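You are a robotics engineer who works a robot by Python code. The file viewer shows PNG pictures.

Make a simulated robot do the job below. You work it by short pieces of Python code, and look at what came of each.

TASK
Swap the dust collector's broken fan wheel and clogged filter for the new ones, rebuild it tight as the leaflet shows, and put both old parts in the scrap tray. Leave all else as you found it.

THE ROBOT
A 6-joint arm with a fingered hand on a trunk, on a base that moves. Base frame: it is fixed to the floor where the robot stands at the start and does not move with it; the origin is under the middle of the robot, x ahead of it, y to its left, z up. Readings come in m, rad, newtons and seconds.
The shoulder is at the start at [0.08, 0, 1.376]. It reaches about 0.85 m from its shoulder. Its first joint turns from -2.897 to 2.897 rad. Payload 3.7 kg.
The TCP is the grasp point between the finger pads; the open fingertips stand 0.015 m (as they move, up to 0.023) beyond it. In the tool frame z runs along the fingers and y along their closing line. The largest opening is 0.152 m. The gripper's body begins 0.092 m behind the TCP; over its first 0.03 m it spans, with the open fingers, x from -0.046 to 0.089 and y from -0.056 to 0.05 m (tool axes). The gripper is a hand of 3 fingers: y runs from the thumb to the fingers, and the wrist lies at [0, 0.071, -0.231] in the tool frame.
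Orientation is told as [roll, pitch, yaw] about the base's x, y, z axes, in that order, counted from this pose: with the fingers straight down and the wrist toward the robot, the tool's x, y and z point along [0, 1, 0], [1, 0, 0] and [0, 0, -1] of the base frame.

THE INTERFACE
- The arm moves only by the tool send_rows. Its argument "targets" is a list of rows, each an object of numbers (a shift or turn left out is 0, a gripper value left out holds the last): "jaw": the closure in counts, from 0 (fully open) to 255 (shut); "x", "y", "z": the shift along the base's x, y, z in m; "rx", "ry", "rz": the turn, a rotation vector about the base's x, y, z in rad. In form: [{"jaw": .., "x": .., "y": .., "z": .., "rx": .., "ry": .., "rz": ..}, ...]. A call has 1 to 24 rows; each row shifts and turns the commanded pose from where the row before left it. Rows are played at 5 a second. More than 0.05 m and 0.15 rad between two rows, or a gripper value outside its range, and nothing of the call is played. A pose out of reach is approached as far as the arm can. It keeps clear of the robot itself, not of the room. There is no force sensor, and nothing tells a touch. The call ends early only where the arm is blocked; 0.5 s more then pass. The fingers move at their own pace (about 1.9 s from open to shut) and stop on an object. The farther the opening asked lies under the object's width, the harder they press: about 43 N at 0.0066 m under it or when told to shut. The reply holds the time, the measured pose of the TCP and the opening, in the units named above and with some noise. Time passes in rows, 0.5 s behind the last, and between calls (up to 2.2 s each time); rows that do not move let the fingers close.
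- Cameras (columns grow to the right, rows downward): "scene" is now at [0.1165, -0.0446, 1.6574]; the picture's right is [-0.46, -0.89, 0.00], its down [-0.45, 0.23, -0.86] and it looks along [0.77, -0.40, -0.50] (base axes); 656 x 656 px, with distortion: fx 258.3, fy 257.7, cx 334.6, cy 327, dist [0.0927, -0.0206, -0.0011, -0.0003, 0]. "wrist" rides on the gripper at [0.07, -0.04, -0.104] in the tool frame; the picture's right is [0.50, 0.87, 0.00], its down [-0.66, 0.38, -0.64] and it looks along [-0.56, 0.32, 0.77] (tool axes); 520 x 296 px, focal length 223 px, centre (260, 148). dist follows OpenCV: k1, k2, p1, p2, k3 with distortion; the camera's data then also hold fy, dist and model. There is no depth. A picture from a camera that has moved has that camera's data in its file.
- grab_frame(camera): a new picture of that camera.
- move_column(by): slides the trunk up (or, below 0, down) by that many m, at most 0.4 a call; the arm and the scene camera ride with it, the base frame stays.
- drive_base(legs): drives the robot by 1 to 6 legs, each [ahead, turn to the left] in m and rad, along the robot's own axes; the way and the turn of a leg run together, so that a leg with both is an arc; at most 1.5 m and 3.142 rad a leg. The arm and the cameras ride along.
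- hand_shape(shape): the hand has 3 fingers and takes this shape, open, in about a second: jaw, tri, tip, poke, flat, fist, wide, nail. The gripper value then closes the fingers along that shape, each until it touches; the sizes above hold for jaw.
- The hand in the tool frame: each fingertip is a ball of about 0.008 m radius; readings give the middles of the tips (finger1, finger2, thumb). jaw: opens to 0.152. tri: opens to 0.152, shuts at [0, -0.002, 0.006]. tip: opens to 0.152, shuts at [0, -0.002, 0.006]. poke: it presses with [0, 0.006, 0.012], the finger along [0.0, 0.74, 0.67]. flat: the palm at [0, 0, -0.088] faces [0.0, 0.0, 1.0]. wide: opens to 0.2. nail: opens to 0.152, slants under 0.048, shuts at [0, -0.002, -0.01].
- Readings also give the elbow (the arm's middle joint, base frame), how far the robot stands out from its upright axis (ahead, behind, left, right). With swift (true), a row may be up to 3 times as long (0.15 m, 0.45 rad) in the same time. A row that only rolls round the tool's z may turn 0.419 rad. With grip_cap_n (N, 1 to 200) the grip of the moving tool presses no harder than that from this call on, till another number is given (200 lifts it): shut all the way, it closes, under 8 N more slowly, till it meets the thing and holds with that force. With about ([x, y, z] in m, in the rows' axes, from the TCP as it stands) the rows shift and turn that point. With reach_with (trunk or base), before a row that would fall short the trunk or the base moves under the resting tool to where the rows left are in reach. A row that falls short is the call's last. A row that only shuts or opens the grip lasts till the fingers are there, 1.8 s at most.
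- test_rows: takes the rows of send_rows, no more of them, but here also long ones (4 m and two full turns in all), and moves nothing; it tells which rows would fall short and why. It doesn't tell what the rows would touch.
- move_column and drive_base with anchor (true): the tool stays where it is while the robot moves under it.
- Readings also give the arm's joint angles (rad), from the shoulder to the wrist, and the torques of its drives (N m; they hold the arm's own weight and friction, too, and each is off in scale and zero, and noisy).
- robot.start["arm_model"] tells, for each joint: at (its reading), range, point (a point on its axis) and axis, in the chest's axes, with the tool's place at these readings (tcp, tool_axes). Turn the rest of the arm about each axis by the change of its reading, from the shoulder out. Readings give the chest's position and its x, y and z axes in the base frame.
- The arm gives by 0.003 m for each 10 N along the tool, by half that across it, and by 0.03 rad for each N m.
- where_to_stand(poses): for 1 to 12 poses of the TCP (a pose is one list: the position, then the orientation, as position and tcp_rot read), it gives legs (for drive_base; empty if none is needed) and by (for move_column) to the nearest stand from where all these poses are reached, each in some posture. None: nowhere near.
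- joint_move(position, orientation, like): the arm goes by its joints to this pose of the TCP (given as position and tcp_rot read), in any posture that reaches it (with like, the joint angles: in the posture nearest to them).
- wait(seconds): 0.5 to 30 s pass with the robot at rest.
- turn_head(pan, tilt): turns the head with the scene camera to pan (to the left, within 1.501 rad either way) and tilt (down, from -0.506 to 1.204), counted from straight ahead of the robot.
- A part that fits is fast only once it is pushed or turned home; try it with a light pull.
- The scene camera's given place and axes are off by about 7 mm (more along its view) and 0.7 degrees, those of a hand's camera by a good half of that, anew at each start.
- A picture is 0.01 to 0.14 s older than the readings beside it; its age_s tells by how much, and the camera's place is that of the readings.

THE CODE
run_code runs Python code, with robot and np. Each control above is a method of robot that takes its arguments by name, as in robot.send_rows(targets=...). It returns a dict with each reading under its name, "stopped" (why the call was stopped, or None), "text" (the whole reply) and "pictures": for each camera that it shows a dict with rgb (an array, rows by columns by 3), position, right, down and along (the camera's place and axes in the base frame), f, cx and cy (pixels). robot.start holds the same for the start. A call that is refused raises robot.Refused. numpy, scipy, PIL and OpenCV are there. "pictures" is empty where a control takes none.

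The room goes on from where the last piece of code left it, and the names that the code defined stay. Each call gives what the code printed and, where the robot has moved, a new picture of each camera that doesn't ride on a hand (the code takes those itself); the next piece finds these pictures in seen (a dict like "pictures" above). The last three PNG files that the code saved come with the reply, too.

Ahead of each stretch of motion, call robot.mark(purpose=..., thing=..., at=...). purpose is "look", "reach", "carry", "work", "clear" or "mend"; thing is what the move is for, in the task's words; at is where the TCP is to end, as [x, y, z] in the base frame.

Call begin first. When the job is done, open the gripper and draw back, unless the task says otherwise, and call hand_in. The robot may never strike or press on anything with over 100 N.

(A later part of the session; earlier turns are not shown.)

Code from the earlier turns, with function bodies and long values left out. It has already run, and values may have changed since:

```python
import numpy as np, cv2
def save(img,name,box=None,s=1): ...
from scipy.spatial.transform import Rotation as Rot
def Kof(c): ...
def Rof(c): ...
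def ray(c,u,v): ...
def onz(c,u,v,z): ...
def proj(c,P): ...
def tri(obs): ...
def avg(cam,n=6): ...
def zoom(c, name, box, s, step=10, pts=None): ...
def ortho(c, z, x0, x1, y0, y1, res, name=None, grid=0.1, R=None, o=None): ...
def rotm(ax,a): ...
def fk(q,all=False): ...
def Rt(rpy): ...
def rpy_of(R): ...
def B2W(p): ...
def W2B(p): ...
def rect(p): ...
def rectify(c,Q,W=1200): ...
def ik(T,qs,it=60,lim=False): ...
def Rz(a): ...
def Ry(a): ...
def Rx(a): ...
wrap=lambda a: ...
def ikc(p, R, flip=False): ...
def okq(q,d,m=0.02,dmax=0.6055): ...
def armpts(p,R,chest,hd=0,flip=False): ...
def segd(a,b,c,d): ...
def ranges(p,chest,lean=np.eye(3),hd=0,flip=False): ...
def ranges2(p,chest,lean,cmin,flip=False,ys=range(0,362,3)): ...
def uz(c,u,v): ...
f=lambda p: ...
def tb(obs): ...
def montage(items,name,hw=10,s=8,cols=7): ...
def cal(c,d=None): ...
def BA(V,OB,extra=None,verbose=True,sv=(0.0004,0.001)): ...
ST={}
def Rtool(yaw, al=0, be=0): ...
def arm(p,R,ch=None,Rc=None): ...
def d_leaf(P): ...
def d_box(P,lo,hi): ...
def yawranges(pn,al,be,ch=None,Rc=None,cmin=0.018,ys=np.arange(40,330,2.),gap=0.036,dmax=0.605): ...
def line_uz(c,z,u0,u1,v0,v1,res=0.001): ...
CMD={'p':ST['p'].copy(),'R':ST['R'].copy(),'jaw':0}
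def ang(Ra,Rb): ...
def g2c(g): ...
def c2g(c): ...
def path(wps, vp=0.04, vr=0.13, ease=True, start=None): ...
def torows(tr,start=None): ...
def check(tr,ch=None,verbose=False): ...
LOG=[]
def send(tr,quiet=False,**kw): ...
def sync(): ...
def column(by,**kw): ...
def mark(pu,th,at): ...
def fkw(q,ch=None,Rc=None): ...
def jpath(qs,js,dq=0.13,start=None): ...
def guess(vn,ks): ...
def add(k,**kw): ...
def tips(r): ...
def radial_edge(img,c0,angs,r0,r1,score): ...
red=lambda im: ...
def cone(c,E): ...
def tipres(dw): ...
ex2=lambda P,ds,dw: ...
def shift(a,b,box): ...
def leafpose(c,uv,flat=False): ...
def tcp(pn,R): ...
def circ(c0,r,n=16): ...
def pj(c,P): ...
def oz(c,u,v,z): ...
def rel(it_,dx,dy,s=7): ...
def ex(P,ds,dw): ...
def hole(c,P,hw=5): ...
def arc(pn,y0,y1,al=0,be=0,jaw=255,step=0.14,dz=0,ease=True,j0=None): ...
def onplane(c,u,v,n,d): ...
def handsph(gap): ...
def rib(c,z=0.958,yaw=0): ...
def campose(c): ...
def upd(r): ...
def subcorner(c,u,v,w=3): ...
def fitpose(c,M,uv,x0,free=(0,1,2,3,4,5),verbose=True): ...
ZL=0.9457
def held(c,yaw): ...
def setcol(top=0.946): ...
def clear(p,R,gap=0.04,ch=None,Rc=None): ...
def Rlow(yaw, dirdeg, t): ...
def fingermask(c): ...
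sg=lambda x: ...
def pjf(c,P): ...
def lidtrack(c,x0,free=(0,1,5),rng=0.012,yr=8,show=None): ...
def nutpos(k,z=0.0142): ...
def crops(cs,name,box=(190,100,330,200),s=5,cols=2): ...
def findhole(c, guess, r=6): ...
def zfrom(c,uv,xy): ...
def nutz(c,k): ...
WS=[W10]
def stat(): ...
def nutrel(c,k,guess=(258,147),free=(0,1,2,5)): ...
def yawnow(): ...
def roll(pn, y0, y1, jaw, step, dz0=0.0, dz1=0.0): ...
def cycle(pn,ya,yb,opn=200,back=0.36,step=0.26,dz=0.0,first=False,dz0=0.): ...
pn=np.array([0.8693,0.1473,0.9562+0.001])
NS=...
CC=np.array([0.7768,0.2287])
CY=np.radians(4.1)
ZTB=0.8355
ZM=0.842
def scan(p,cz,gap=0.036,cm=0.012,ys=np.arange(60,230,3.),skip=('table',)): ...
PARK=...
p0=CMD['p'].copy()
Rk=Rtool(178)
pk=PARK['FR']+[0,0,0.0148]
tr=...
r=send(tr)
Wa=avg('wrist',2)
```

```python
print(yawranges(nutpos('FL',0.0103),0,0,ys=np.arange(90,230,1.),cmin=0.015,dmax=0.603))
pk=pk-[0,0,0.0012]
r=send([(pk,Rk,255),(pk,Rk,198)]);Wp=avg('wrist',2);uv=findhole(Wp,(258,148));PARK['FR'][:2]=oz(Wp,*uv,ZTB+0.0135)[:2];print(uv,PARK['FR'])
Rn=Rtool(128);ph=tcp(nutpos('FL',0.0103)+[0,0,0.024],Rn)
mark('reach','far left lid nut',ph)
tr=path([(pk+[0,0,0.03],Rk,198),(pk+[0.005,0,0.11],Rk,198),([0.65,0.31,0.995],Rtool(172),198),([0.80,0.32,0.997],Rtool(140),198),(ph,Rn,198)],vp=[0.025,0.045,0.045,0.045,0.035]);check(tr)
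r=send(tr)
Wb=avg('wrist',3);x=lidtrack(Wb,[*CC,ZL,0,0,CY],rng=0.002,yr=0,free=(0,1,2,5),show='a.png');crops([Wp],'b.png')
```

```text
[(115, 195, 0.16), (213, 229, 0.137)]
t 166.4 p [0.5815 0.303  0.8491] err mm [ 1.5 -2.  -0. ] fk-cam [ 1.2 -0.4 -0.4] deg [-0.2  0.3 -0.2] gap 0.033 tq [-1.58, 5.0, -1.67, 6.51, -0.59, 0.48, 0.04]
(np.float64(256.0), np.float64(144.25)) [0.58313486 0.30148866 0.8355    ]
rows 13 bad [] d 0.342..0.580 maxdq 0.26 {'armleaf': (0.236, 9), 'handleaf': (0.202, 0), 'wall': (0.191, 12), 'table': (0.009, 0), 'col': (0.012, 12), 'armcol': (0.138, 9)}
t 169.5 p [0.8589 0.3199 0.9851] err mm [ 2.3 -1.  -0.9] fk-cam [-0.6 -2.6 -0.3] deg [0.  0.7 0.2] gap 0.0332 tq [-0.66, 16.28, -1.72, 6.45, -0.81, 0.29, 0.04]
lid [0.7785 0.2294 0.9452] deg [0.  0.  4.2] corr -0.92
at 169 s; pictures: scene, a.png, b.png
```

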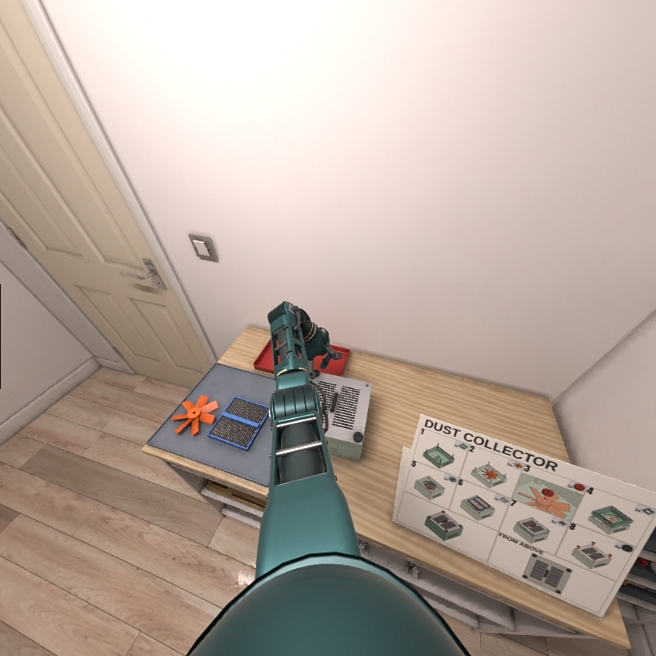

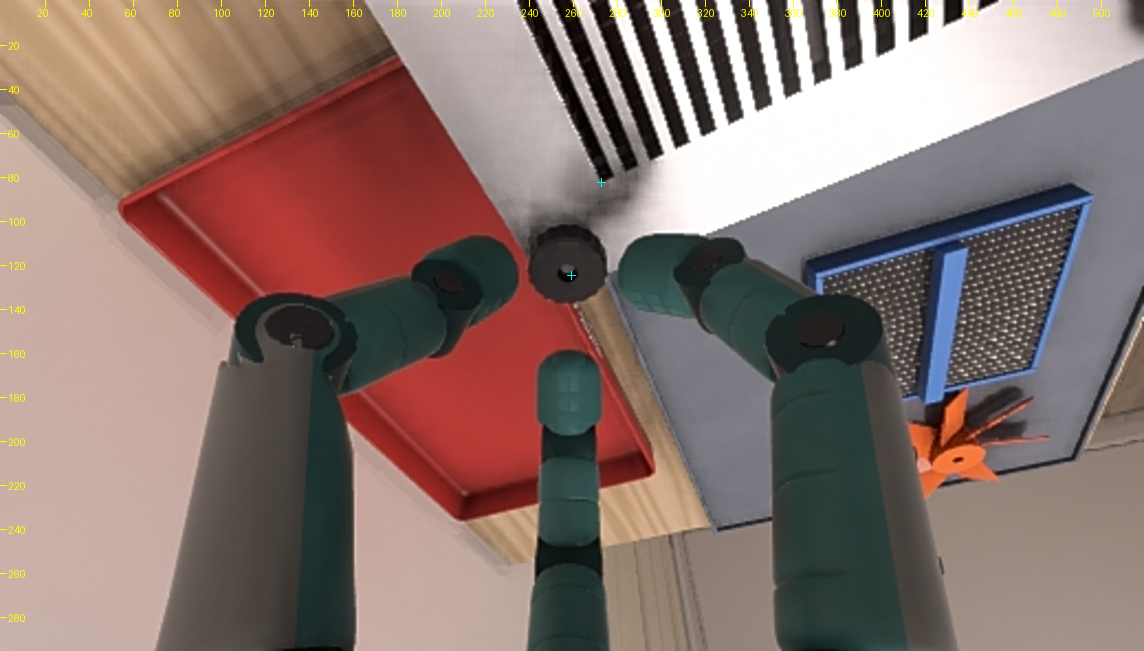

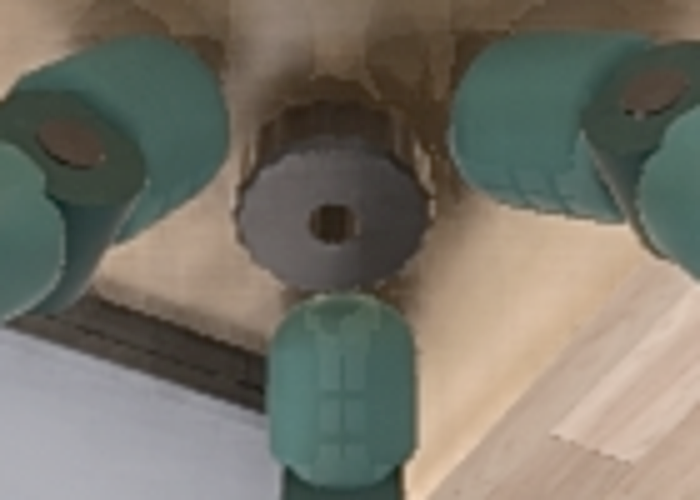

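```python
ZTB=0.8332;ZM=0.840;PARK['FR'][:2]=oz(Wp,*uv,ZTB+0.0138)[:2]
for k in PARK: PARK[k][2]=ZM if k=='FL' else ZTB
CMD['p']=CMD['p']+[0.001,-0.0007,0]
CC=np.array([0.777,0.2288])
def grabnut(pn,ya,k,opn=198):
    pg=tcp(pn,Rtool(ya));r=send(path([(pg,Rtool(ya),opn)],vp=0.012));W=avg('wrist',2);uv=findhole(W,(258,146));print('  hole',np.round(uv,1));return uv
def unscrew(k,pn,ya,yb,done=0,name='',free_at=1060,maxn=20,first=True):
    out=[];pn=pn.copy();z0=pn[2];mark('work',name+': unscrew',tcp(pn,Rtool(yb)))
    for i in range(maxn):
        pn[2]=z0+done/360*0.001;done+=yb-ya;pull=done>free_at
        r=send(cycle(pn,ya,yb,dz=0.003 if pull else 0,first=first and i==0),quiet=True,grip_cap_n=8)
        ST['pm']=(2*fkw(np.array(r['joint angles']))[0]+ST['p']+ST['pr'])/4;e=(ST['pm']-CMD['p'])*1e3;uv=findhole(ST['w'],(258,147),4)
        print(i,done,'err',np.round(e,1),'gap',r['finger_gap'],'hole',np.round(uv,1),'tq',r['joint torques'][1],r['joint torques'][3]);out.append(ST['w'])
        if r['stopped'] or r['finger_gap']<0.016 or np.abs(e[:2]).max()>4: print('CHECK');break
        if pull and e[2]>-1.0: print('free?');break
    return out,done
pn=nutpos('FL',0.0105);print(pn);grabnut(pn,116,'FL')
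WS,done=unscrew('FL',pn,116,194,name='far left lid nut',maxn=2)
crops(WS,'a.png',box=(215,90,302,170),s=7)
```

```text
[0.85686261 0.32099592 0.9562    ]
t 170.5 p [0.8567 0.3205 0.9617] err mm [-0.2 -0.5 -0.5] fk-cam [ 0.2 -1.  -0.2] deg [0.1 0.6 0.3] gap 0.0334 tq [-1.11, 16.75, -1.64, 5.91, -0.75, -0.08, -0.1]
  hole [254.  145.2]
0 78 err [-2.  -1.7 -1.4] gap 0.0206 hole [254.8 144.5] tq 16.82 7.57
1 156 err [-2.2 -0.1 -0.9] gap 0.0257 hole [256.2 144.5] tq 15.78 7.06
at 177 s; pictures: scene, a.png
```

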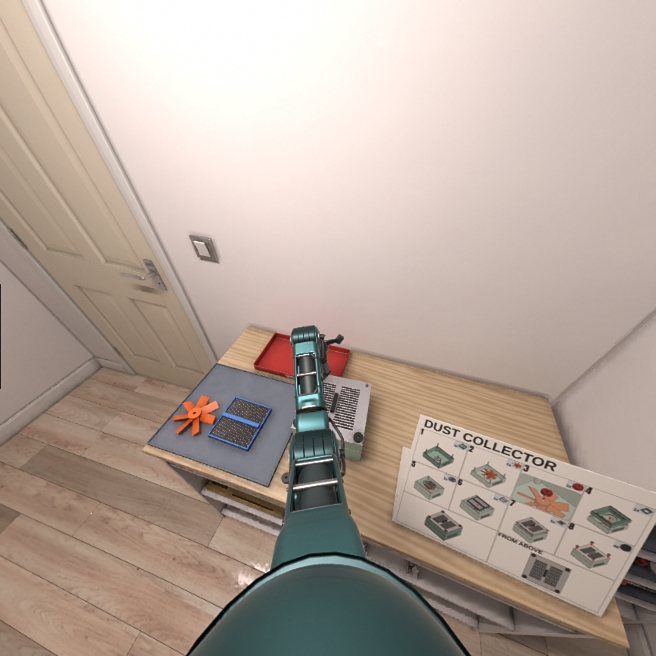

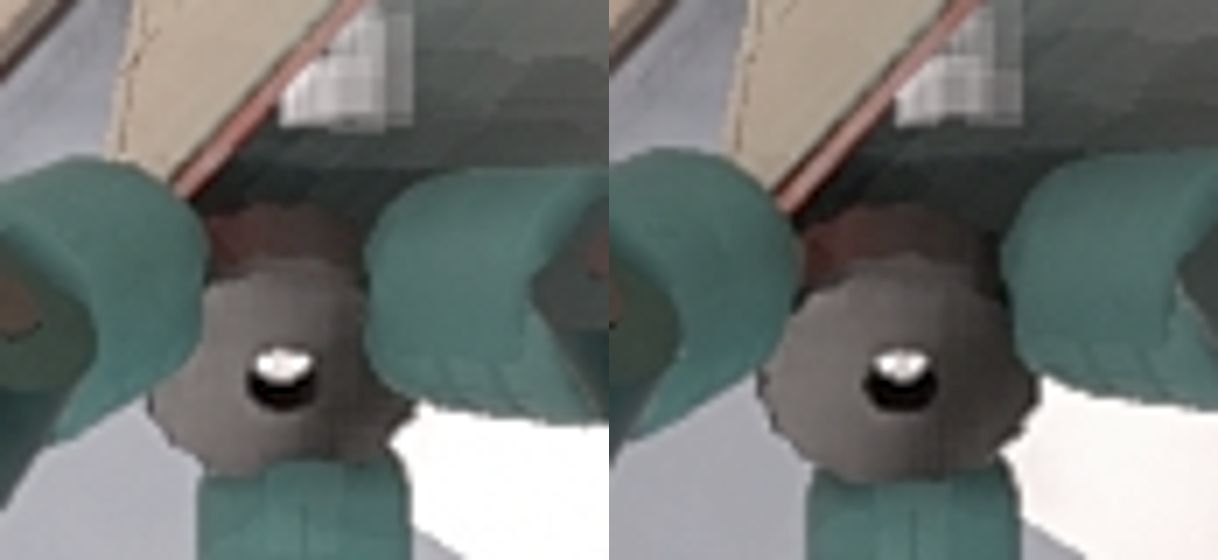

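```python
print(ST['r']['fingertips']);print([l.split('\n')[0] for l in LOG[-3:]])
pn=pn+[0.001,0.0005,0.0003]
tr=cycle(pn,116,194);n=[i for i,t in enumerate(tr) if t[2]==255][0]
r=send(tr[:n+1]);print(r['fingertips']);Wa=avg('wrist',3)
r=send(tr[n+1:]);print(r['fingertips']);Wb=avg('wrist',3);done+=78
crops([Wa,Wb],'a.png',box=(225,110,292,170),s=9)
```

```text
[[0.0164, 0.0094, 0.0048], [-0.013, 0.0077, 0.005], [0.0003, -0.0199, 0.0045]]
['t: 170.5', 't: 172.9', 't: 177.3']
t 181.0 p [0.8578 0.3216 0.9627] err mm [-0.1  0.1  0.2] fk-cam [ 1.  -0.6  0.5] deg [ 0.   0.1 -0.1] gap 0.0218 tq [-0.6, 16.53, -1.43, 5.26, -0.86, -0.1, -0.05]
[[0.016, 0.0088, 0.0063], [-0.0127, 0.0082, 0.0062], [0.0003, -0.021, 0.0063]]
t 182.9 p [0.855  0.3202 0.9615] err mm [-2.8 -1.3 -1. ] fk-cam [ 1.5 -1.9 -0. ] deg [-0.9 -0.1  0.2] gap 0.0212 tq [-1.48, 16.01, -1.64, 7.62, 0.02, 2.15, 0.1]
[[0.0156, 0.0088, 0.007], [-0.0127, 0.0082, 0.0062], [-0.0005, -0.0198, 0.0068]]
at 183 s; pictures: scene, a.png
```

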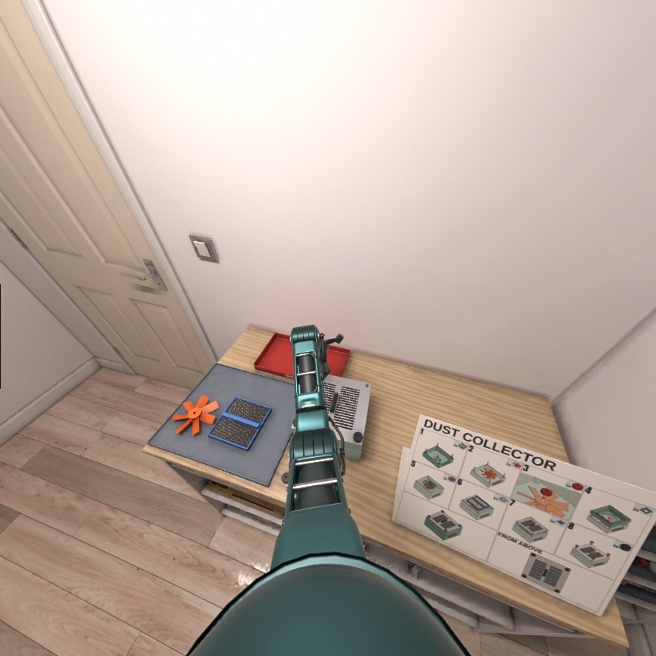

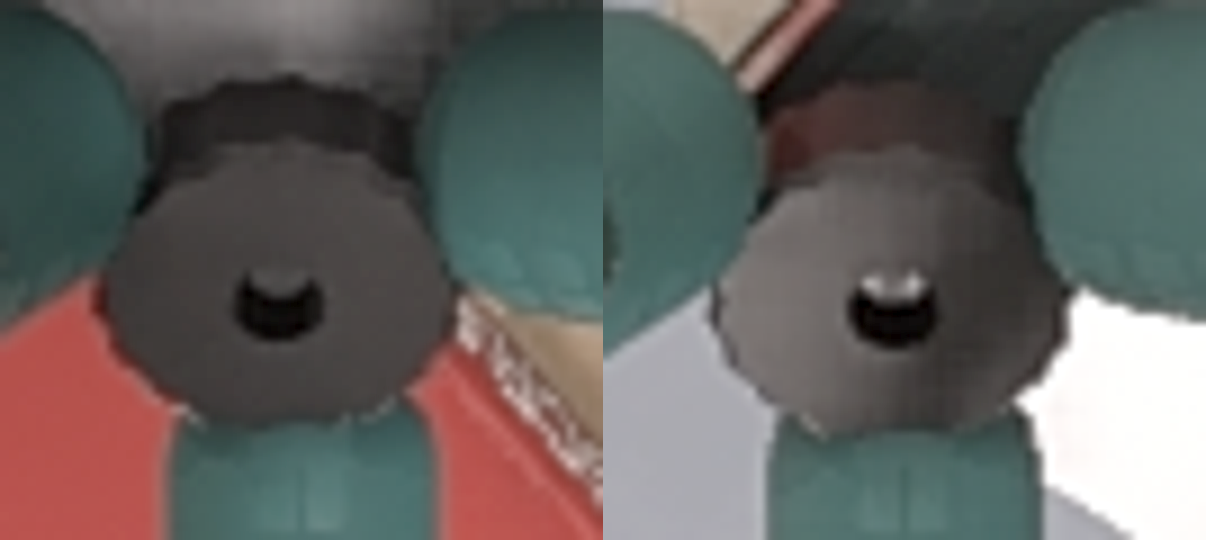

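```python
print(oz(Wa,*findhole(Wa,(256,143)),0.9604),oz(Wb,*findhole(Wb,(256,143)),0.9606))
pn=np.array([0.8575,0.3190,0.9565])
WS,done=unscrew('FL',pn,116,194,done=done,name='far left lid nut',first=False,maxn=14)
crops(WS[-4:],'a.png',box=(215,90,302,170),s=7)
```

```text
[0.85691901 0.31909147 0.9604    ] [0.8563831  0.31984693 0.9606    ]
0 312 err [-0.1 -0.3 -0.3] gap 0.0222 hole [257.8 146.2] tq 15.58 6.95
1 390 err [-0.3 -0.2 -0.9] gap 0.0219 hole [258. 146.] tq 16.31 8.21
2 468 err [-0.4 -1.5 -0. ] gap 0.0199 hole [257.5 147. ] tq 15.97 7.18
3 546 err [-0.2 -0.2 -1.1] gap 0.0205 hole [258.  147.5] tq 13.86 6.98
4 624 err [-0.2 -0.9  0.2] gap 0.0189 hole [257.  146.5] tq 14.61 6.81
5 702 err [ 0.1 -1.5 -1.2] gap 0.0193 hole [257.5 147.8] tq 15.45 7.65
6 780 err [-0.1 -0.7 -0.3] gap 0.0194 hole [258.5 147. ] tq 14.31 6.91
7 858 err [ 0.2  0.5 -0.4] gap 0.0197 hole [258.8 147. ] tq 14.14 7.0
8 936 err [-0.6 -0.7 -1.7] gap 0.02 hole [257.8 149. ] tq 14.15 7.27
9 1014 err [ 0.6 -0.1  0.2] gap 0.0178 hole [258.5 147.5] tq 12.72 5.73
10 1092 err [-1.   0.4 -2.8] gap 0.0206 hole [258.2 145. ] tq 15.87 8.11
11 1170 err [-0.6  0.5 -0.7] gap 0.0206 hole [257.  147.5] tq 14.2 6.2
free?
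at 247 s; pictures: scene, a.png
```

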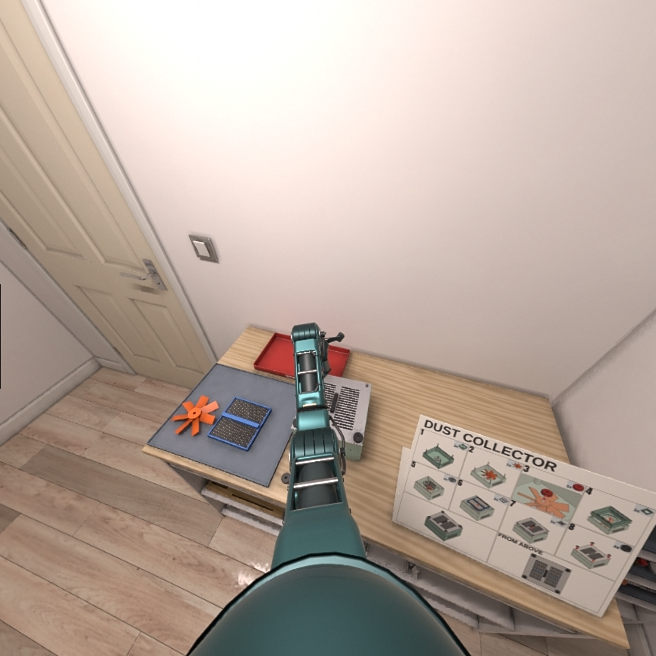

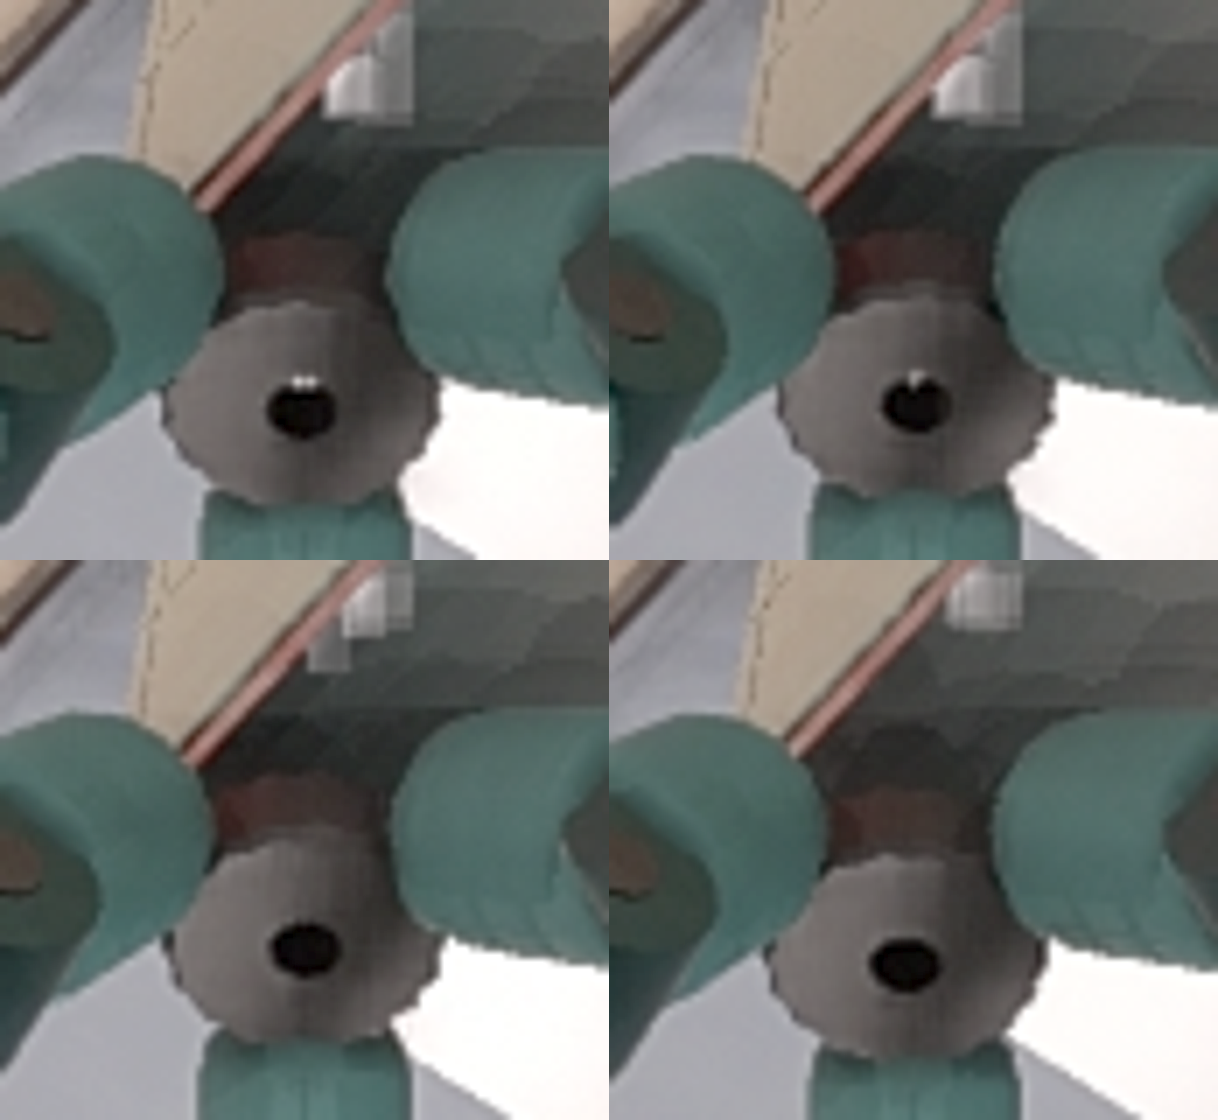

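```python
def carrynut(k,yawk,mid,name,zoff=0.0142):
    p0=CMD['p'].copy();Rk=Rtool(yawk);pk=PARK[k]+[0,0,zoff]
    mark('carry',name,pk)
    tr=path([(p0+[0,0,0.016],CMD['R'],255)]+[(m,Rtool(y),255) for m,y in mid]+[(pk+[0.002,0,0.075],Rk,255),(pk+[0,0,0.012],Rk,255),(pk,Rk,255)],vp=[0.01]+[0.04]*len(mid)+[0.04,0.035,0.008])
    if check(tr): return None
    r=send(tr);W=ST['w'];print('held hole',findhole(W,(258,147),4),r['finger_gap'])
    r=send([(pk,Rk,198)]);Wp=avg('wrist',2);uv=findhole(Wp,(258,146));PARK[k][:2]=oz(Wp,*uv,PARK[k][2]+0.0138)[:2];print(uv,PARK[k]);return Wp
Wp=carrynut('FL',176,[([0.80,0.335,0.99],188),([0.635,0.38,0.99],177)],'far left lid nut')
crops([Wp],'b.png')
for k in ['NL','NR']: print(k,yawranges(nutpos(k,0.0103),0,0,ch=np.r_[ST['ch'][:2],1.476],ys=np.arange(60,230,1.),cmin=0.015,dmax=0.603))
mark('clear','far left lid nut',CMD['p']+[0,0,0.087])
r=column(0.087)
```

```text
rows 14 bad [] d 0.405..0.531 maxdq 0.17 {'armleaf': (0.203, 0), 'handleaf': (0.261, 4), 'wall': (0.16, 0), 'table': (0.005, 13), 'col': (0.0, 0), 'armcol': (0.128, 0)}
t 250.4 p [0.5842 0.3893 0.8537] err mm [-0.8 -0.7 -0.5] fk-cam [ 0.6 -0.7  0.6] deg [-0.4  0.3 -0.2] gap 0.021 tq [-1.35, 7.54, -1.7, 6.9, -0.62, 0.35, 0.0]
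held hole (np.float64(256.75), np.float64(147.75)) 0.021
t 251.8 p [0.5842 0.3894 0.8537] err mm [-0.8 -0.6 -0.5] fk-cam [ 0.7 -0.6  0.6] deg [-0.4  0.3 -0.2] gap 0.0344 tq [-0.97, 7.99, -1.55, 6.13, -0.65, 0.35, -0.01]
(np.float64(256.75), np.float64(147.5)) [0.58474759 0.38929444 0.84      ]
NL [(109, 204, 0.198), (220, 229, 0.233)]
NR [(91, 179, 0.026), (195, 229, 0.054)]
t 253.4 p [0.5837 0.3896 0.94  ] err mm [-1.3 -0.4 -1.7] fk-cam [ 1.8 -2.   1.1] deg [-0.4  0.3 -0.3] gap 0.0343 tq [-1.38, 7.56, -1.51, 6.63, -0.66, 0.29, 0.0]
at 253 s; pictures: scene, b.png
```

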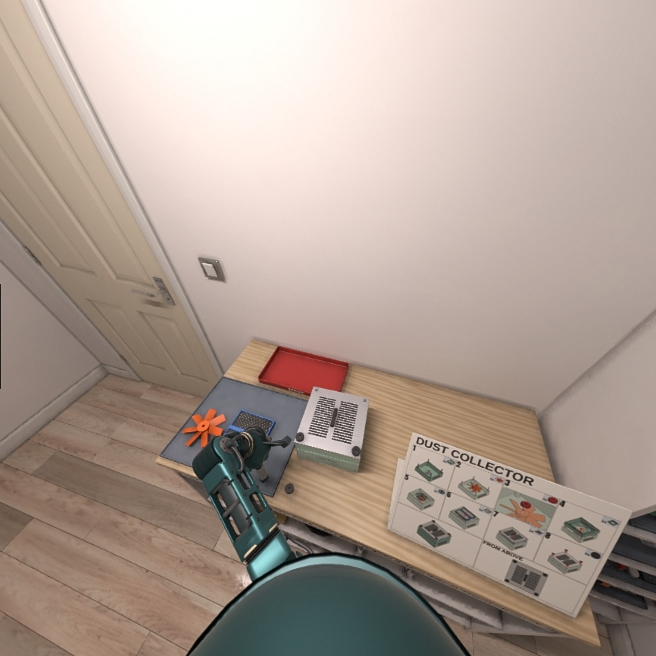

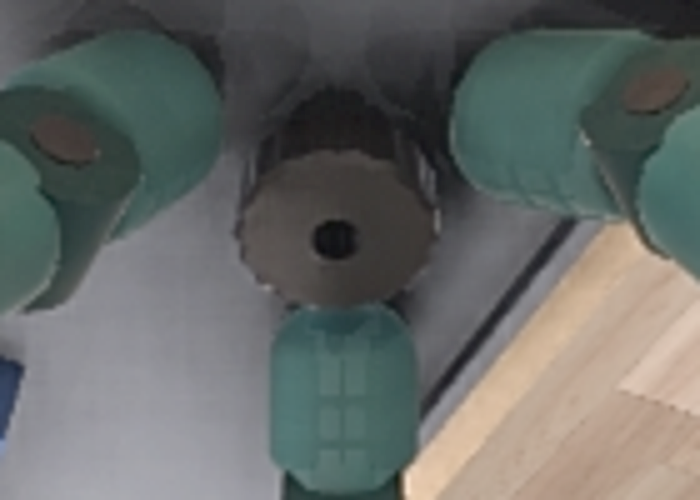

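```python
STUD={'FR':np.array([0.8695,0.1472]),'FL':np.array([0.857,0.3192]),'NL':np.array([0.685,0.3066]),'NR':np.array([0.6975,0.1346])}
pn=np.r_[STUD['NL'],0.9562];Rn=Rtool(122);ph=tcp(pn+[0,0,0.02],Rn)
mark('reach','near left lid nut',ph)
tr=path([([0.60,0.378,0.985],Rtool(162),198),([0.66,0.325,0.993],Rtool(135),198),(ph,Rn,198)],vp=0.04);check(tr)
r=send(tr);W=avg('wrist',3);g=pj(W,np.r_[pn[:2],0.96])[0];uv=findhole(W,g,5);m=oz(W,*uv,0.96);print(g,uv,m)
zoom(W,'a.png',(200,80,320,170),8,10,pts=[uv])
```

```text
rows 9 bad [] d 0.450..0.492 maxdq 0.12 {'armleaf': (0.278, 8), 'handleaf': (0.215, 8), 'wall': (0.363, 8), 'table': (0.106, 0), 'col': (0.008, 8), 'armcol': (0.188, 8)}
t 255.7 p [0.6841 0.3045 0.9836] err mm [-0.9 -2.1  1.4] fk-cam [2.4 0.9 2.2] deg [-0.2  0.6 -0.2] gap 0.0343 tq [-1.06, 10.62, -1.76, 5.85, -0.75, 0.18, -0.03]
[256.76083703 132.13395591] (np.float64(256.5108370327829), np.float64(129.88395591092922)) [0.68422814 0.30481845 0.96      ]
at 256 s; pictures: scene, a.png
```

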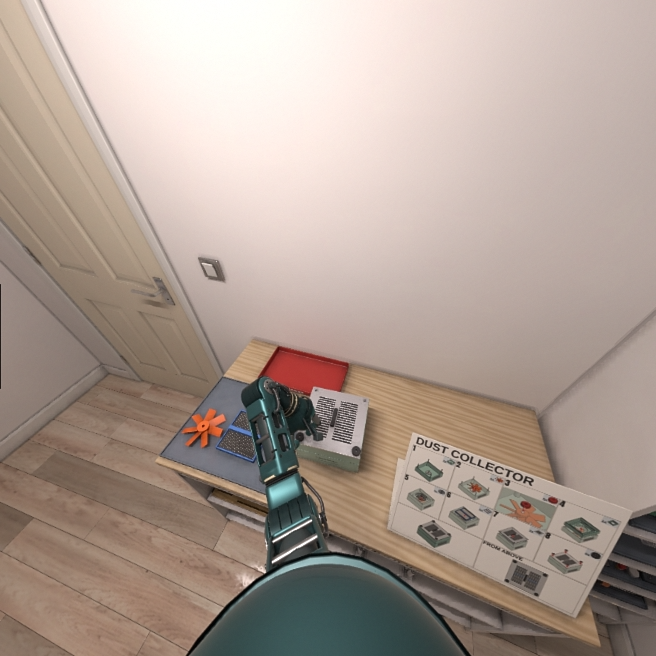

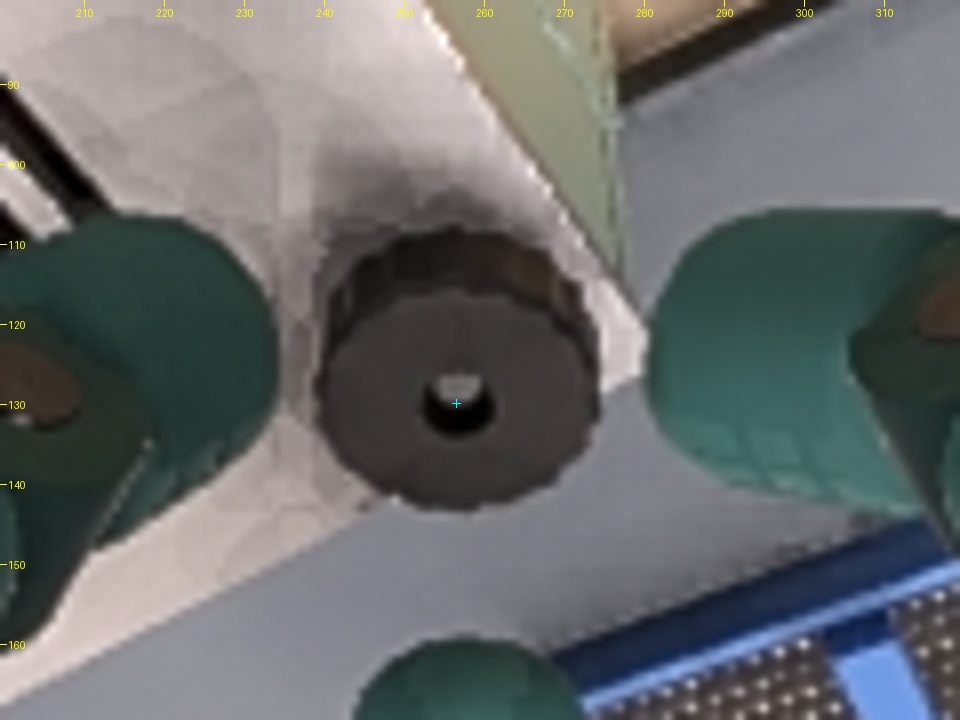

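```python
def fuse():
    pf=fkw(np.array(ST['r']['joint angles']))[0]-[0.0009,-0.001,0.0004];ST['pf']=pf;ST['pm']=0.5*pf+0.3*ST['p']+0.2*ST['pr']
def stat():
    r=ST['r'];fuse()
    print('t',r['t'],'p',np.round(ST['pm'],4),'err mm',np.round((ST['pm']-CMD['p'])*1e3,1),'fk-cam',np.round((ST['pf']-ST['p'])*1e3,1),'deg',np.round(np.degrees(Rot.from_matrix(ST['R']@CMD['R'].T).as_rotvec()),1),'gap',r['finger_gap'],'tq',r['joint torques'])
def look(n=3):
    c=avg('wrist',n);fuse();c['position']=c['position']+B2W(ST['pm']-campose(c)[0]);return c
W=look();m=oz(W,*uv,0.96);print(m)
pn=np.r_[(m[:2]+STUD['NL'])/2,0.9564];grabnut(pn,111,'NL')
WS,done=unscrew('NL',pn,111,203,name='near left lid nut',maxn=15,free_at=990)
crops(WS[-4:],'a.png',box=(215,90,302,170),s=7)
```

```text
[0.68542005 0.30647064 0.96      ]
t 256.6 p [0.6832 0.3065 0.9633] err mm [-2.  -0.1  0.9] fk-cam [-1.  -0.1  0.6] deg [-0.1  0.3 -0.2] gap 0.0343 tq [-1.06, 10.92, -1.59, 5.46, -0.61, -0.07, 0.07]
  hole [256.  147.8]
0 92 err [ 0.5 -1.7  1. ] gap 0.0201 hole [256.2 147.5] tq 6.08 5.4
1 184 err [ 0.8 -1.7  0.2] gap 0.0183 hole [256.5 148.5] tq 7.36 6.96
2 276 err [ 0.2 -0.6 -0.3] gap 0.0194 hole [257.5 148. ] tq 6.1 5.9
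3 368 err [ 0.9 -1.1  0.1] gap 0.0174 hole [257.5 148.8] tq 6.06 6.6
4 460 err [ 1.7 -3.2  0.3] gap 0.0182 hole [256.2 150. ] tq 7.08 6.66
5 552 err [ 1.9 -2.7 -0.2] gap 0.0187 hole [256.2 150.2] tq 6.98 7.03
6 644 err [-0.1 -1.5 -0.5] gap 0.0178 hole [257. 147.] tq 6.99 7.39
7 736 err [ 0.5 -2.1 -0.1] gap 0.0179 hole [256. 148.] tq 6.83 7.16
8 828 err [ 0.6 -1.1 -0.1] gap 0.0198 hole [257. 148.] tq 6.47 6.73
9 920 err [ 0.6 -1.6 -1.1] gap 0.0217 hole [256.2 148.2] tq 7.28 6.85
10 1012 err [ 0.1 -0.9 -3.2] gap 0.0206 hole [256.8 148. ] tq 8.24 8.27
11 1104 err [ 0.4 -0.5  0.8] gap 0.0193 hole [256.2 149.8] tq 7.97 6.41
free?
at 318 s; pictures: scene, a.png
```

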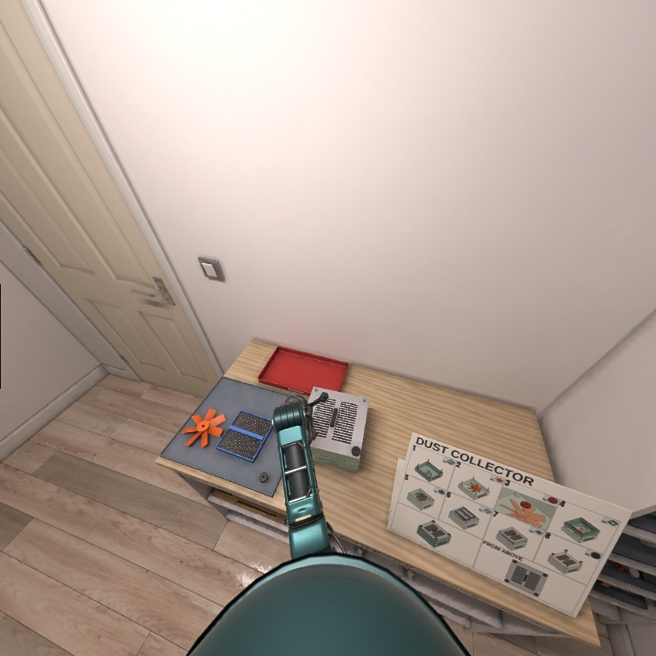

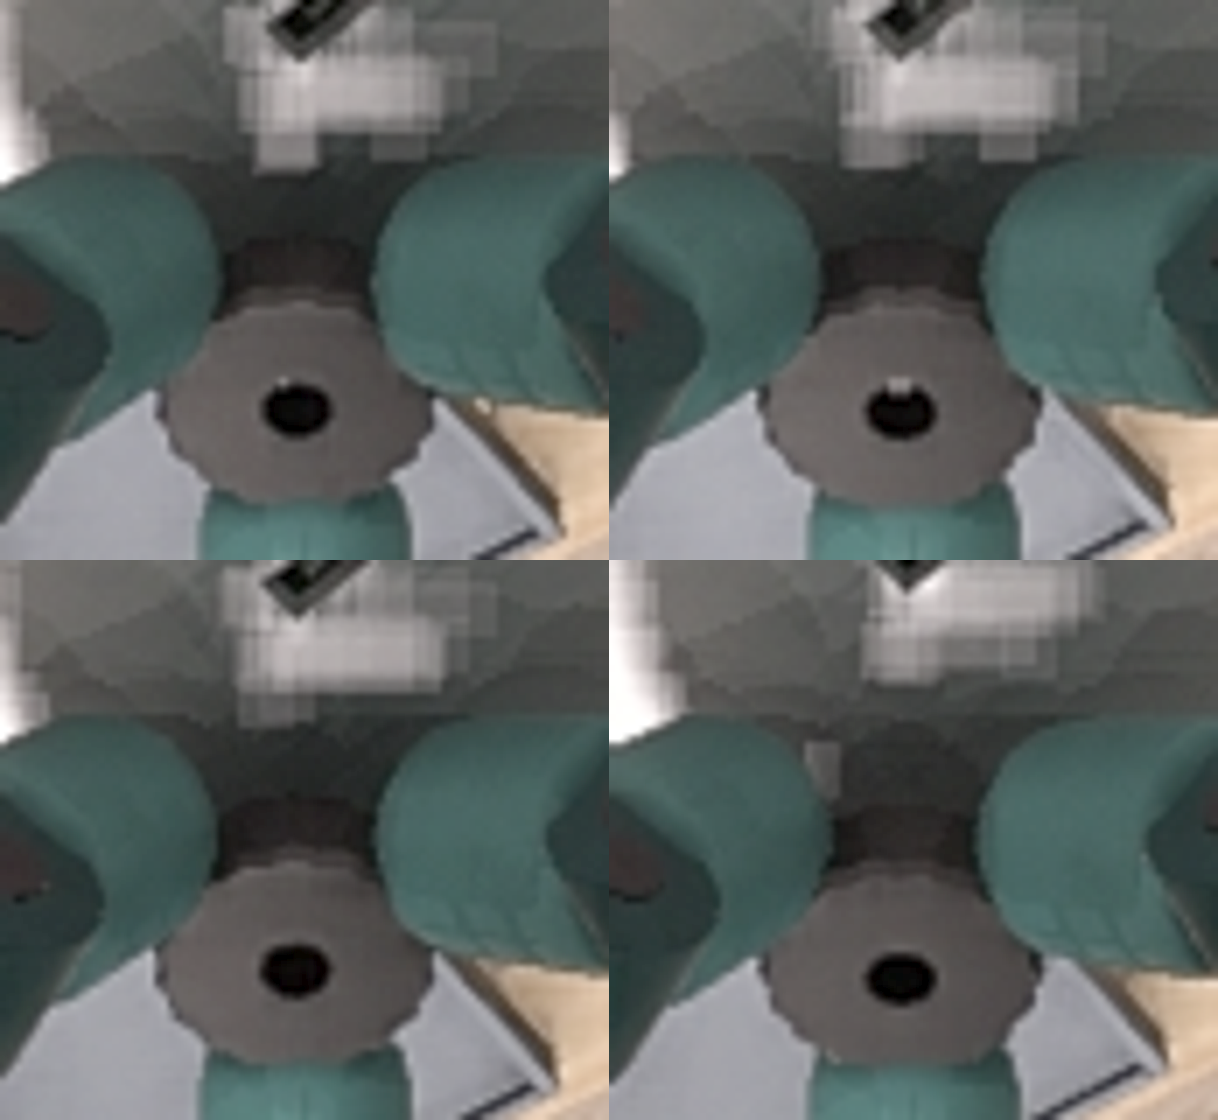

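```python
def carrynut(k,yawk,mid,name,zoff=0.0138):
    p0=CMD['p'].copy();Rk=Rtool(yawk);pk=PARK[k]+[0,0,zoff]
    mark('carry',name,pk)
    tr=path([(p0+[0,0,0.016],CMD['R'],255)]+[(m,Rtool(y),255) for m,y in mid]+[(pk+[0.002,0,0.075],Rk,255),(pk+[0,0,0.012],Rk,255),(pk,Rk,255)],vp=[0.01]+[0.04]*len(mid)+[0.04,0.035,0.008])
    if check(tr): return None
    r=send(tr);W=ST['w'];print('held hole',findhole(W,(258,147),4),r['finger_gap'])
    r=send([(pk,Rk,198)]);Wp=look(2);uv=findhole(Wp,(258,146));PARK[k][:2]=oz(Wp,*uv,PARK[k][2]+0.0138)[:2];print(uv,PARK[k]);return Wp
PARK['FL'][2]=ZM=0.839;STUD['NL']=pn[:2].copy()
Wp=carrynut('NL',176,[([0.62,0.27,0.985],187)],'near left lid nut')
p0=CMD['p'].copy();pn=np.r_[STUD['NR'],0.9562];Rn=Rtool(104);ph=tcp(pn+[0,0,0.02],Rn)
mark('reach','near right lid nut',ph)
tr=path([(p0+[0,0,0.03],CMD['R'],198),(p0+[0.004,-0.02,0.105],Rtool(160),198),([0.655,0.165,0.992],Rtool(122),198),(ph,Rn,198)],vp=[0.025,0.04,0.04,0.035])
if not check(tr):
    r=send(tr);W=look();g=pj(W,np.r_[pn[:2],0.96])[0];uv=findhole(W,g,5);m=oz(W,*uv,0.96);print(g,uv,m)
    zoom(W,'a.png',(200,80,320,170),6,10,pts=[uv]);crops([Wp],'b.png')
```

```text
rows 10 bad [] d 0.376..0.465 maxdq 0.19 {'armleaf': (0.256, 0), 'handleaf': (0.141, 8), 'wall': (0.324, 0), 'table': (-0.002, 9), 'col': (0.001, 0), 'armcol': (0.152, 9)}
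t 320.0 p [0.5785 0.2451 0.8465] err mm [-1.5  0.1 -0.5] fk-cam [-1.4 -0.8 -1. ] deg [-0.2  0.3  0.1] gap 0.0188 tq [-0.92, 2.91, -1.37, 6.43, -0.64, 0.54, 0.06]
held hole (np.float64(256.5), np.float64(149.75)) 0.0188
t 321.1 p [0.5786 0.2449 0.8465] err mm [-1.4 -0.1 -0.5] fk-cam [-1.3 -0.8 -1. ] deg [-0.2  0.3  0. ] gap 0.0326 tq [-1.09, 3.52, -1.77, 6.33, -0.59, 0.44, 0.03]
(np.float64(255.75), np.float64(148.75)) [0.57993095 0.24516707 0.8332    ]
rows 12 bad [] d 0.374..0.454 maxdq 0.19 {'armleaf': (0.188, 11), 'handleaf': (0.064, 11), 'wall': (0.35, 11), 'table': (0.009, 0), 'col': (0.008, 11), 'armcol': (0.159, 0)}
t 324.1 p [0.6949 0.1331 0.9829] err mm [-2.6 -1.5  0.7] fk-cam [-2.2 -0.8 -0.8] deg [ 0.1  0.3 -0.1] gap 0.0326 tq [-1.71, 7.8, -1.4, 6.28, -0.8, 0.26, -0.03]
[256.83735238 131.00922807] (np.float64(257.3373523843422), np.float64(130.25922807042724)) [0.6967862  0.13440826 0.96      ]
at 324 s; pictures: scene, a.png, b.png
```

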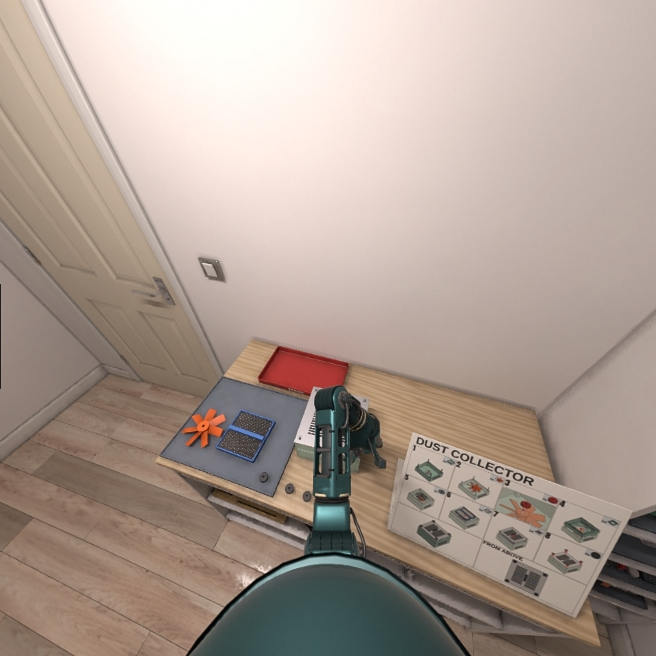

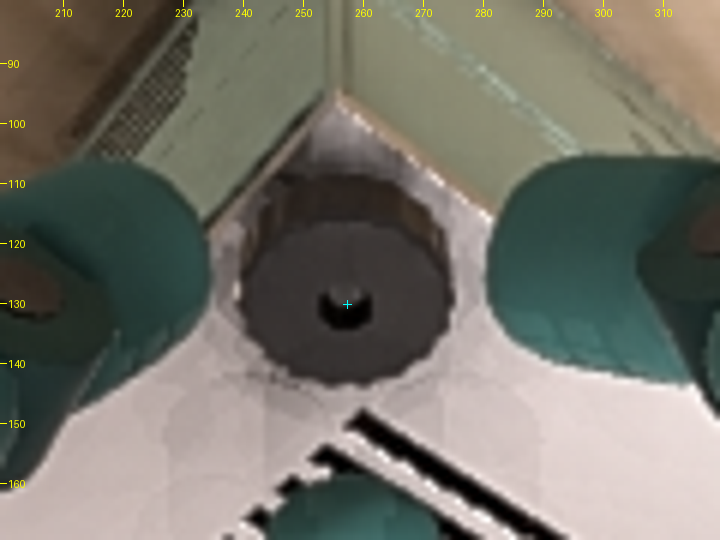

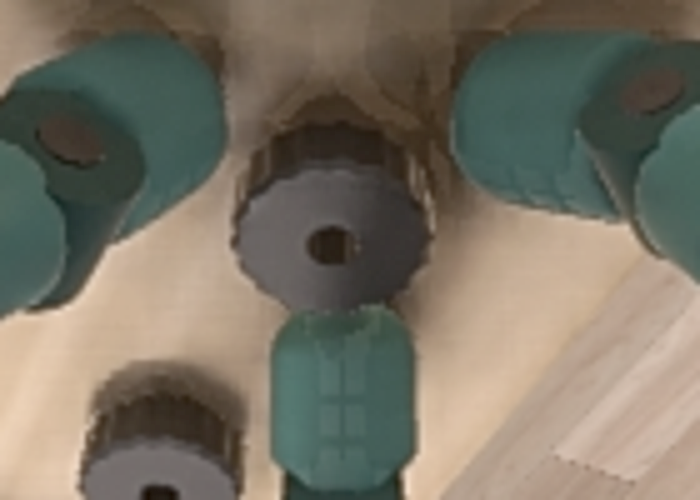

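```python
import inspect
pn=np.r_[0.6985,0.1355,0.9562]
mark('reach','near right lid nut',tcp(pn,Rtool(93)))
uv=grabnut(pn,93,'NR')
W=look(2);print(oz(W,*uv,0.960),ST['pm'])
zoom(W,'a.png',(180,80,340,220),5,20)
```

```text
t 325.0 p [0.6974 0.1343 0.9629] err mm [-1.1 -1.2  0.7] fk-cam [-0.8  0.  -0.7] deg [ 0.   0.3 -0.2] gap 0.0326 tq [-0.84, 8.68, -1.68, 5.88, -0.67, 0.05, -0.07]
  hole [258.5 146.8]
[0.697855   0.13509182 0.96      ] [0.69738461 0.13430651 0.96285862]
at 325 s; pictures: scene, a.png
```

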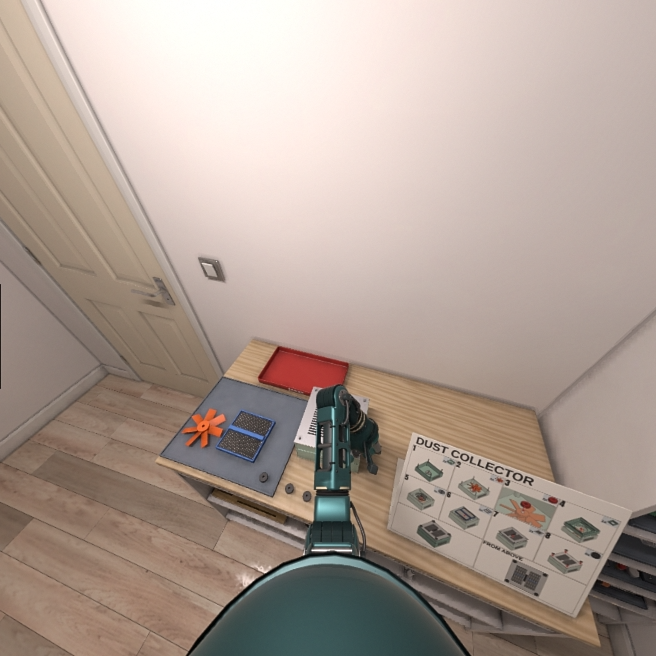

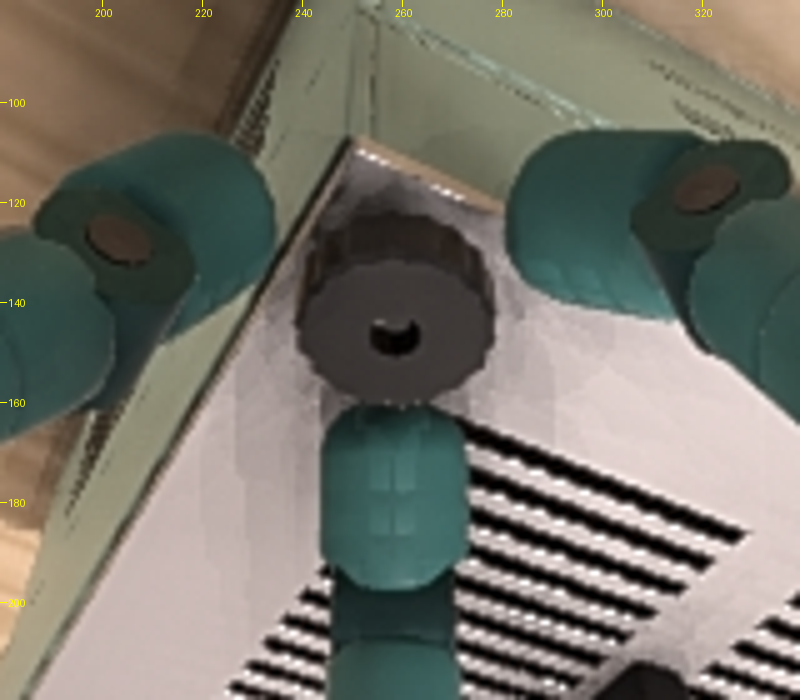

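```python
pn=np.r_[0.6988,0.1360,0.9562]
outs,done=unscrew('NR',pn,93,178,name='near right lid nut')
print(done)
zoom(outs[-1],'a.png',(180,80,340,220),5,20)
```

```text
0 85 err [-0.7 -1.4 -0.7] gap 0.0189 hole [258.2 147.2] tq 6.46 6.66
1 170 err [-0.8 -2.1 -0.2] gap 0.0189 hole [258.2 147.5] tq 7.09 7.96
2 255 err [-0.4 -2.1 -0.3] gap 0.0214 hole [257.5 147. ] tq 5.58 6.97
3 340 err [-1.8 -0.9  0.6] gap 0.0198 hole [258.2 145.8] tq 6.57 7.83
4 425 err [-1.5 -1.5  0.1] gap 0.0188 hole [257.8 146. ] tq 6.23 6.48
5 510 err [-2.  -1.2 -1. ] gap 0.0244 hole [256.5 146.5] tq 6.02 7.17
6 595 err [-0.5 -1.4 -1.4] gap 0.0182 hole [258.  148.8] tq 6.02 7.03
7 680 err [-0.8 -1.2 -1.3] gap 0.0208 hole [257.5 148.2] tq 6.26 7.1
8 765 err [-1.3 -1.  -0.2] gap 0.0185 hole [257.8 146.8] tq 6.15 6.98
9 850 err [-1.3  0.2  0.1] gap 0.022 hole [257.8 145.8] tq 5.62 5.6
10 935 err [-2.1 -0.8 -2.2] gap 0.0209 hole [256.8 147.5] tq 7.17 7.53
11 1020 err [-1.1 -1.4 -0.6] gap 0.0214 hole [257.2 146.8] tq 6.48 7.66
12 1105 err [-1.4 -2.1 -3.1] gap 0.0201 hole [257.5 147.8] tq 9.71 10.27
13 1190 err [-0.5  0.1 -1. ] gap 0.0198 hole [258.5 146.2] tq 5.58 7.03
14 1275 err [ 0.8 -1.  -1.1] gap 0.0175 hole [260.5 147.5] tq 5.64 7.02
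15 1360 err [-1.5 -0.  -0.4] gap 0.0221 hole [258.8 147. ] tq 6.35 7.11
free?
1360
at 406 s; pictures: scene, a.png
```

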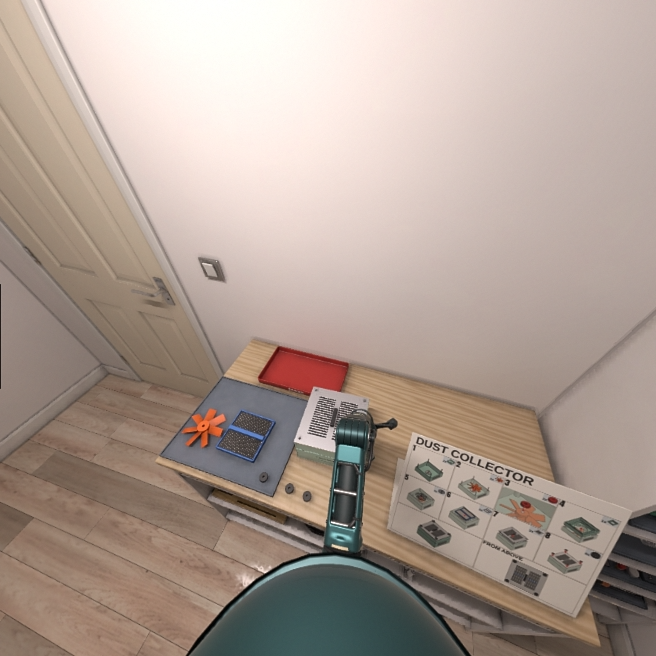

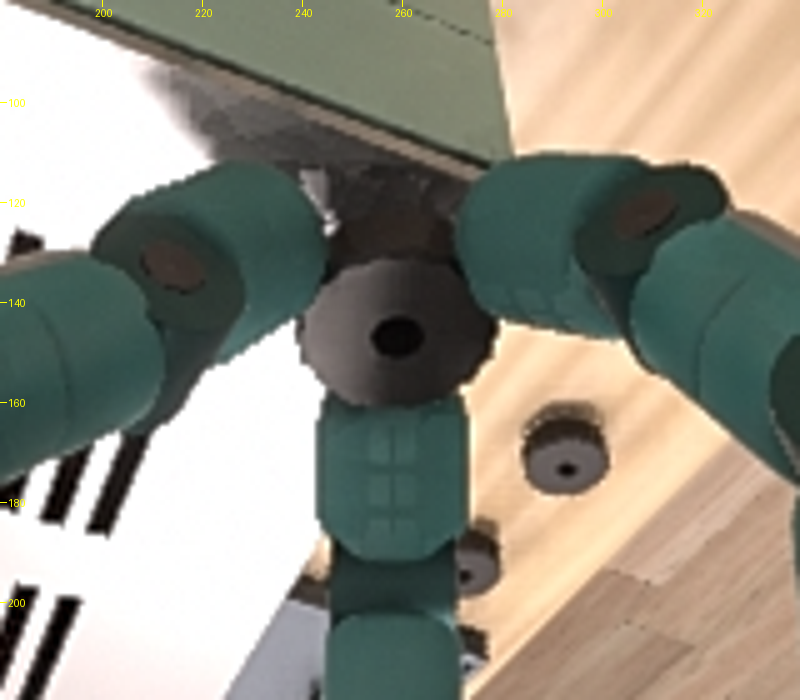

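```python
Wp=carrynut('NR',176,[([0.62,0.17,0.985],177)],'near right lid nut')
if Wp is not None: zoom(Wp,'a.png',(140,40,380,260),4,20)
```

```text
rows 11 bad [] d 0.345..0.446 maxdq 0.14 {'armleaf': (0.16, 0), 'handleaf': (0.035, 0), 'wall': (0.338, 0), 'table': (-0.002, 10), 'col': (0.001, 0), 'armcol': (0.156, 10)}
t 408.6 p [0.5795 0.1851 0.8458] err mm [-0.5  0.1 -1.2] fk-cam [ 0.1  0.9 -0.8] deg [-0.2  0.2 -0.1] gap 0.0202 tq [-1.5, 1.92, -1.59, 6.61, -0.25, 0.5, 0.05]
held hole (np.float64(258.75), np.float64(146.75)) 0.0202
t 409.9 p [0.5794 0.1849 0.8456] err mm [-0.6 -0.1 -1.4] fk-cam [-0.   0.4 -0.9] deg [-0.2  0.2 -0.2] gap 0.0358 tq [-1.04, 1.86, -1.79, 6.22, -0.45, 0.53, 0.02]
(np.float64(257.5), np.float64(146.0)) [0.5810355  0.18200667 0.8332    ]
at 410 s; pictures: scene, a.png
```

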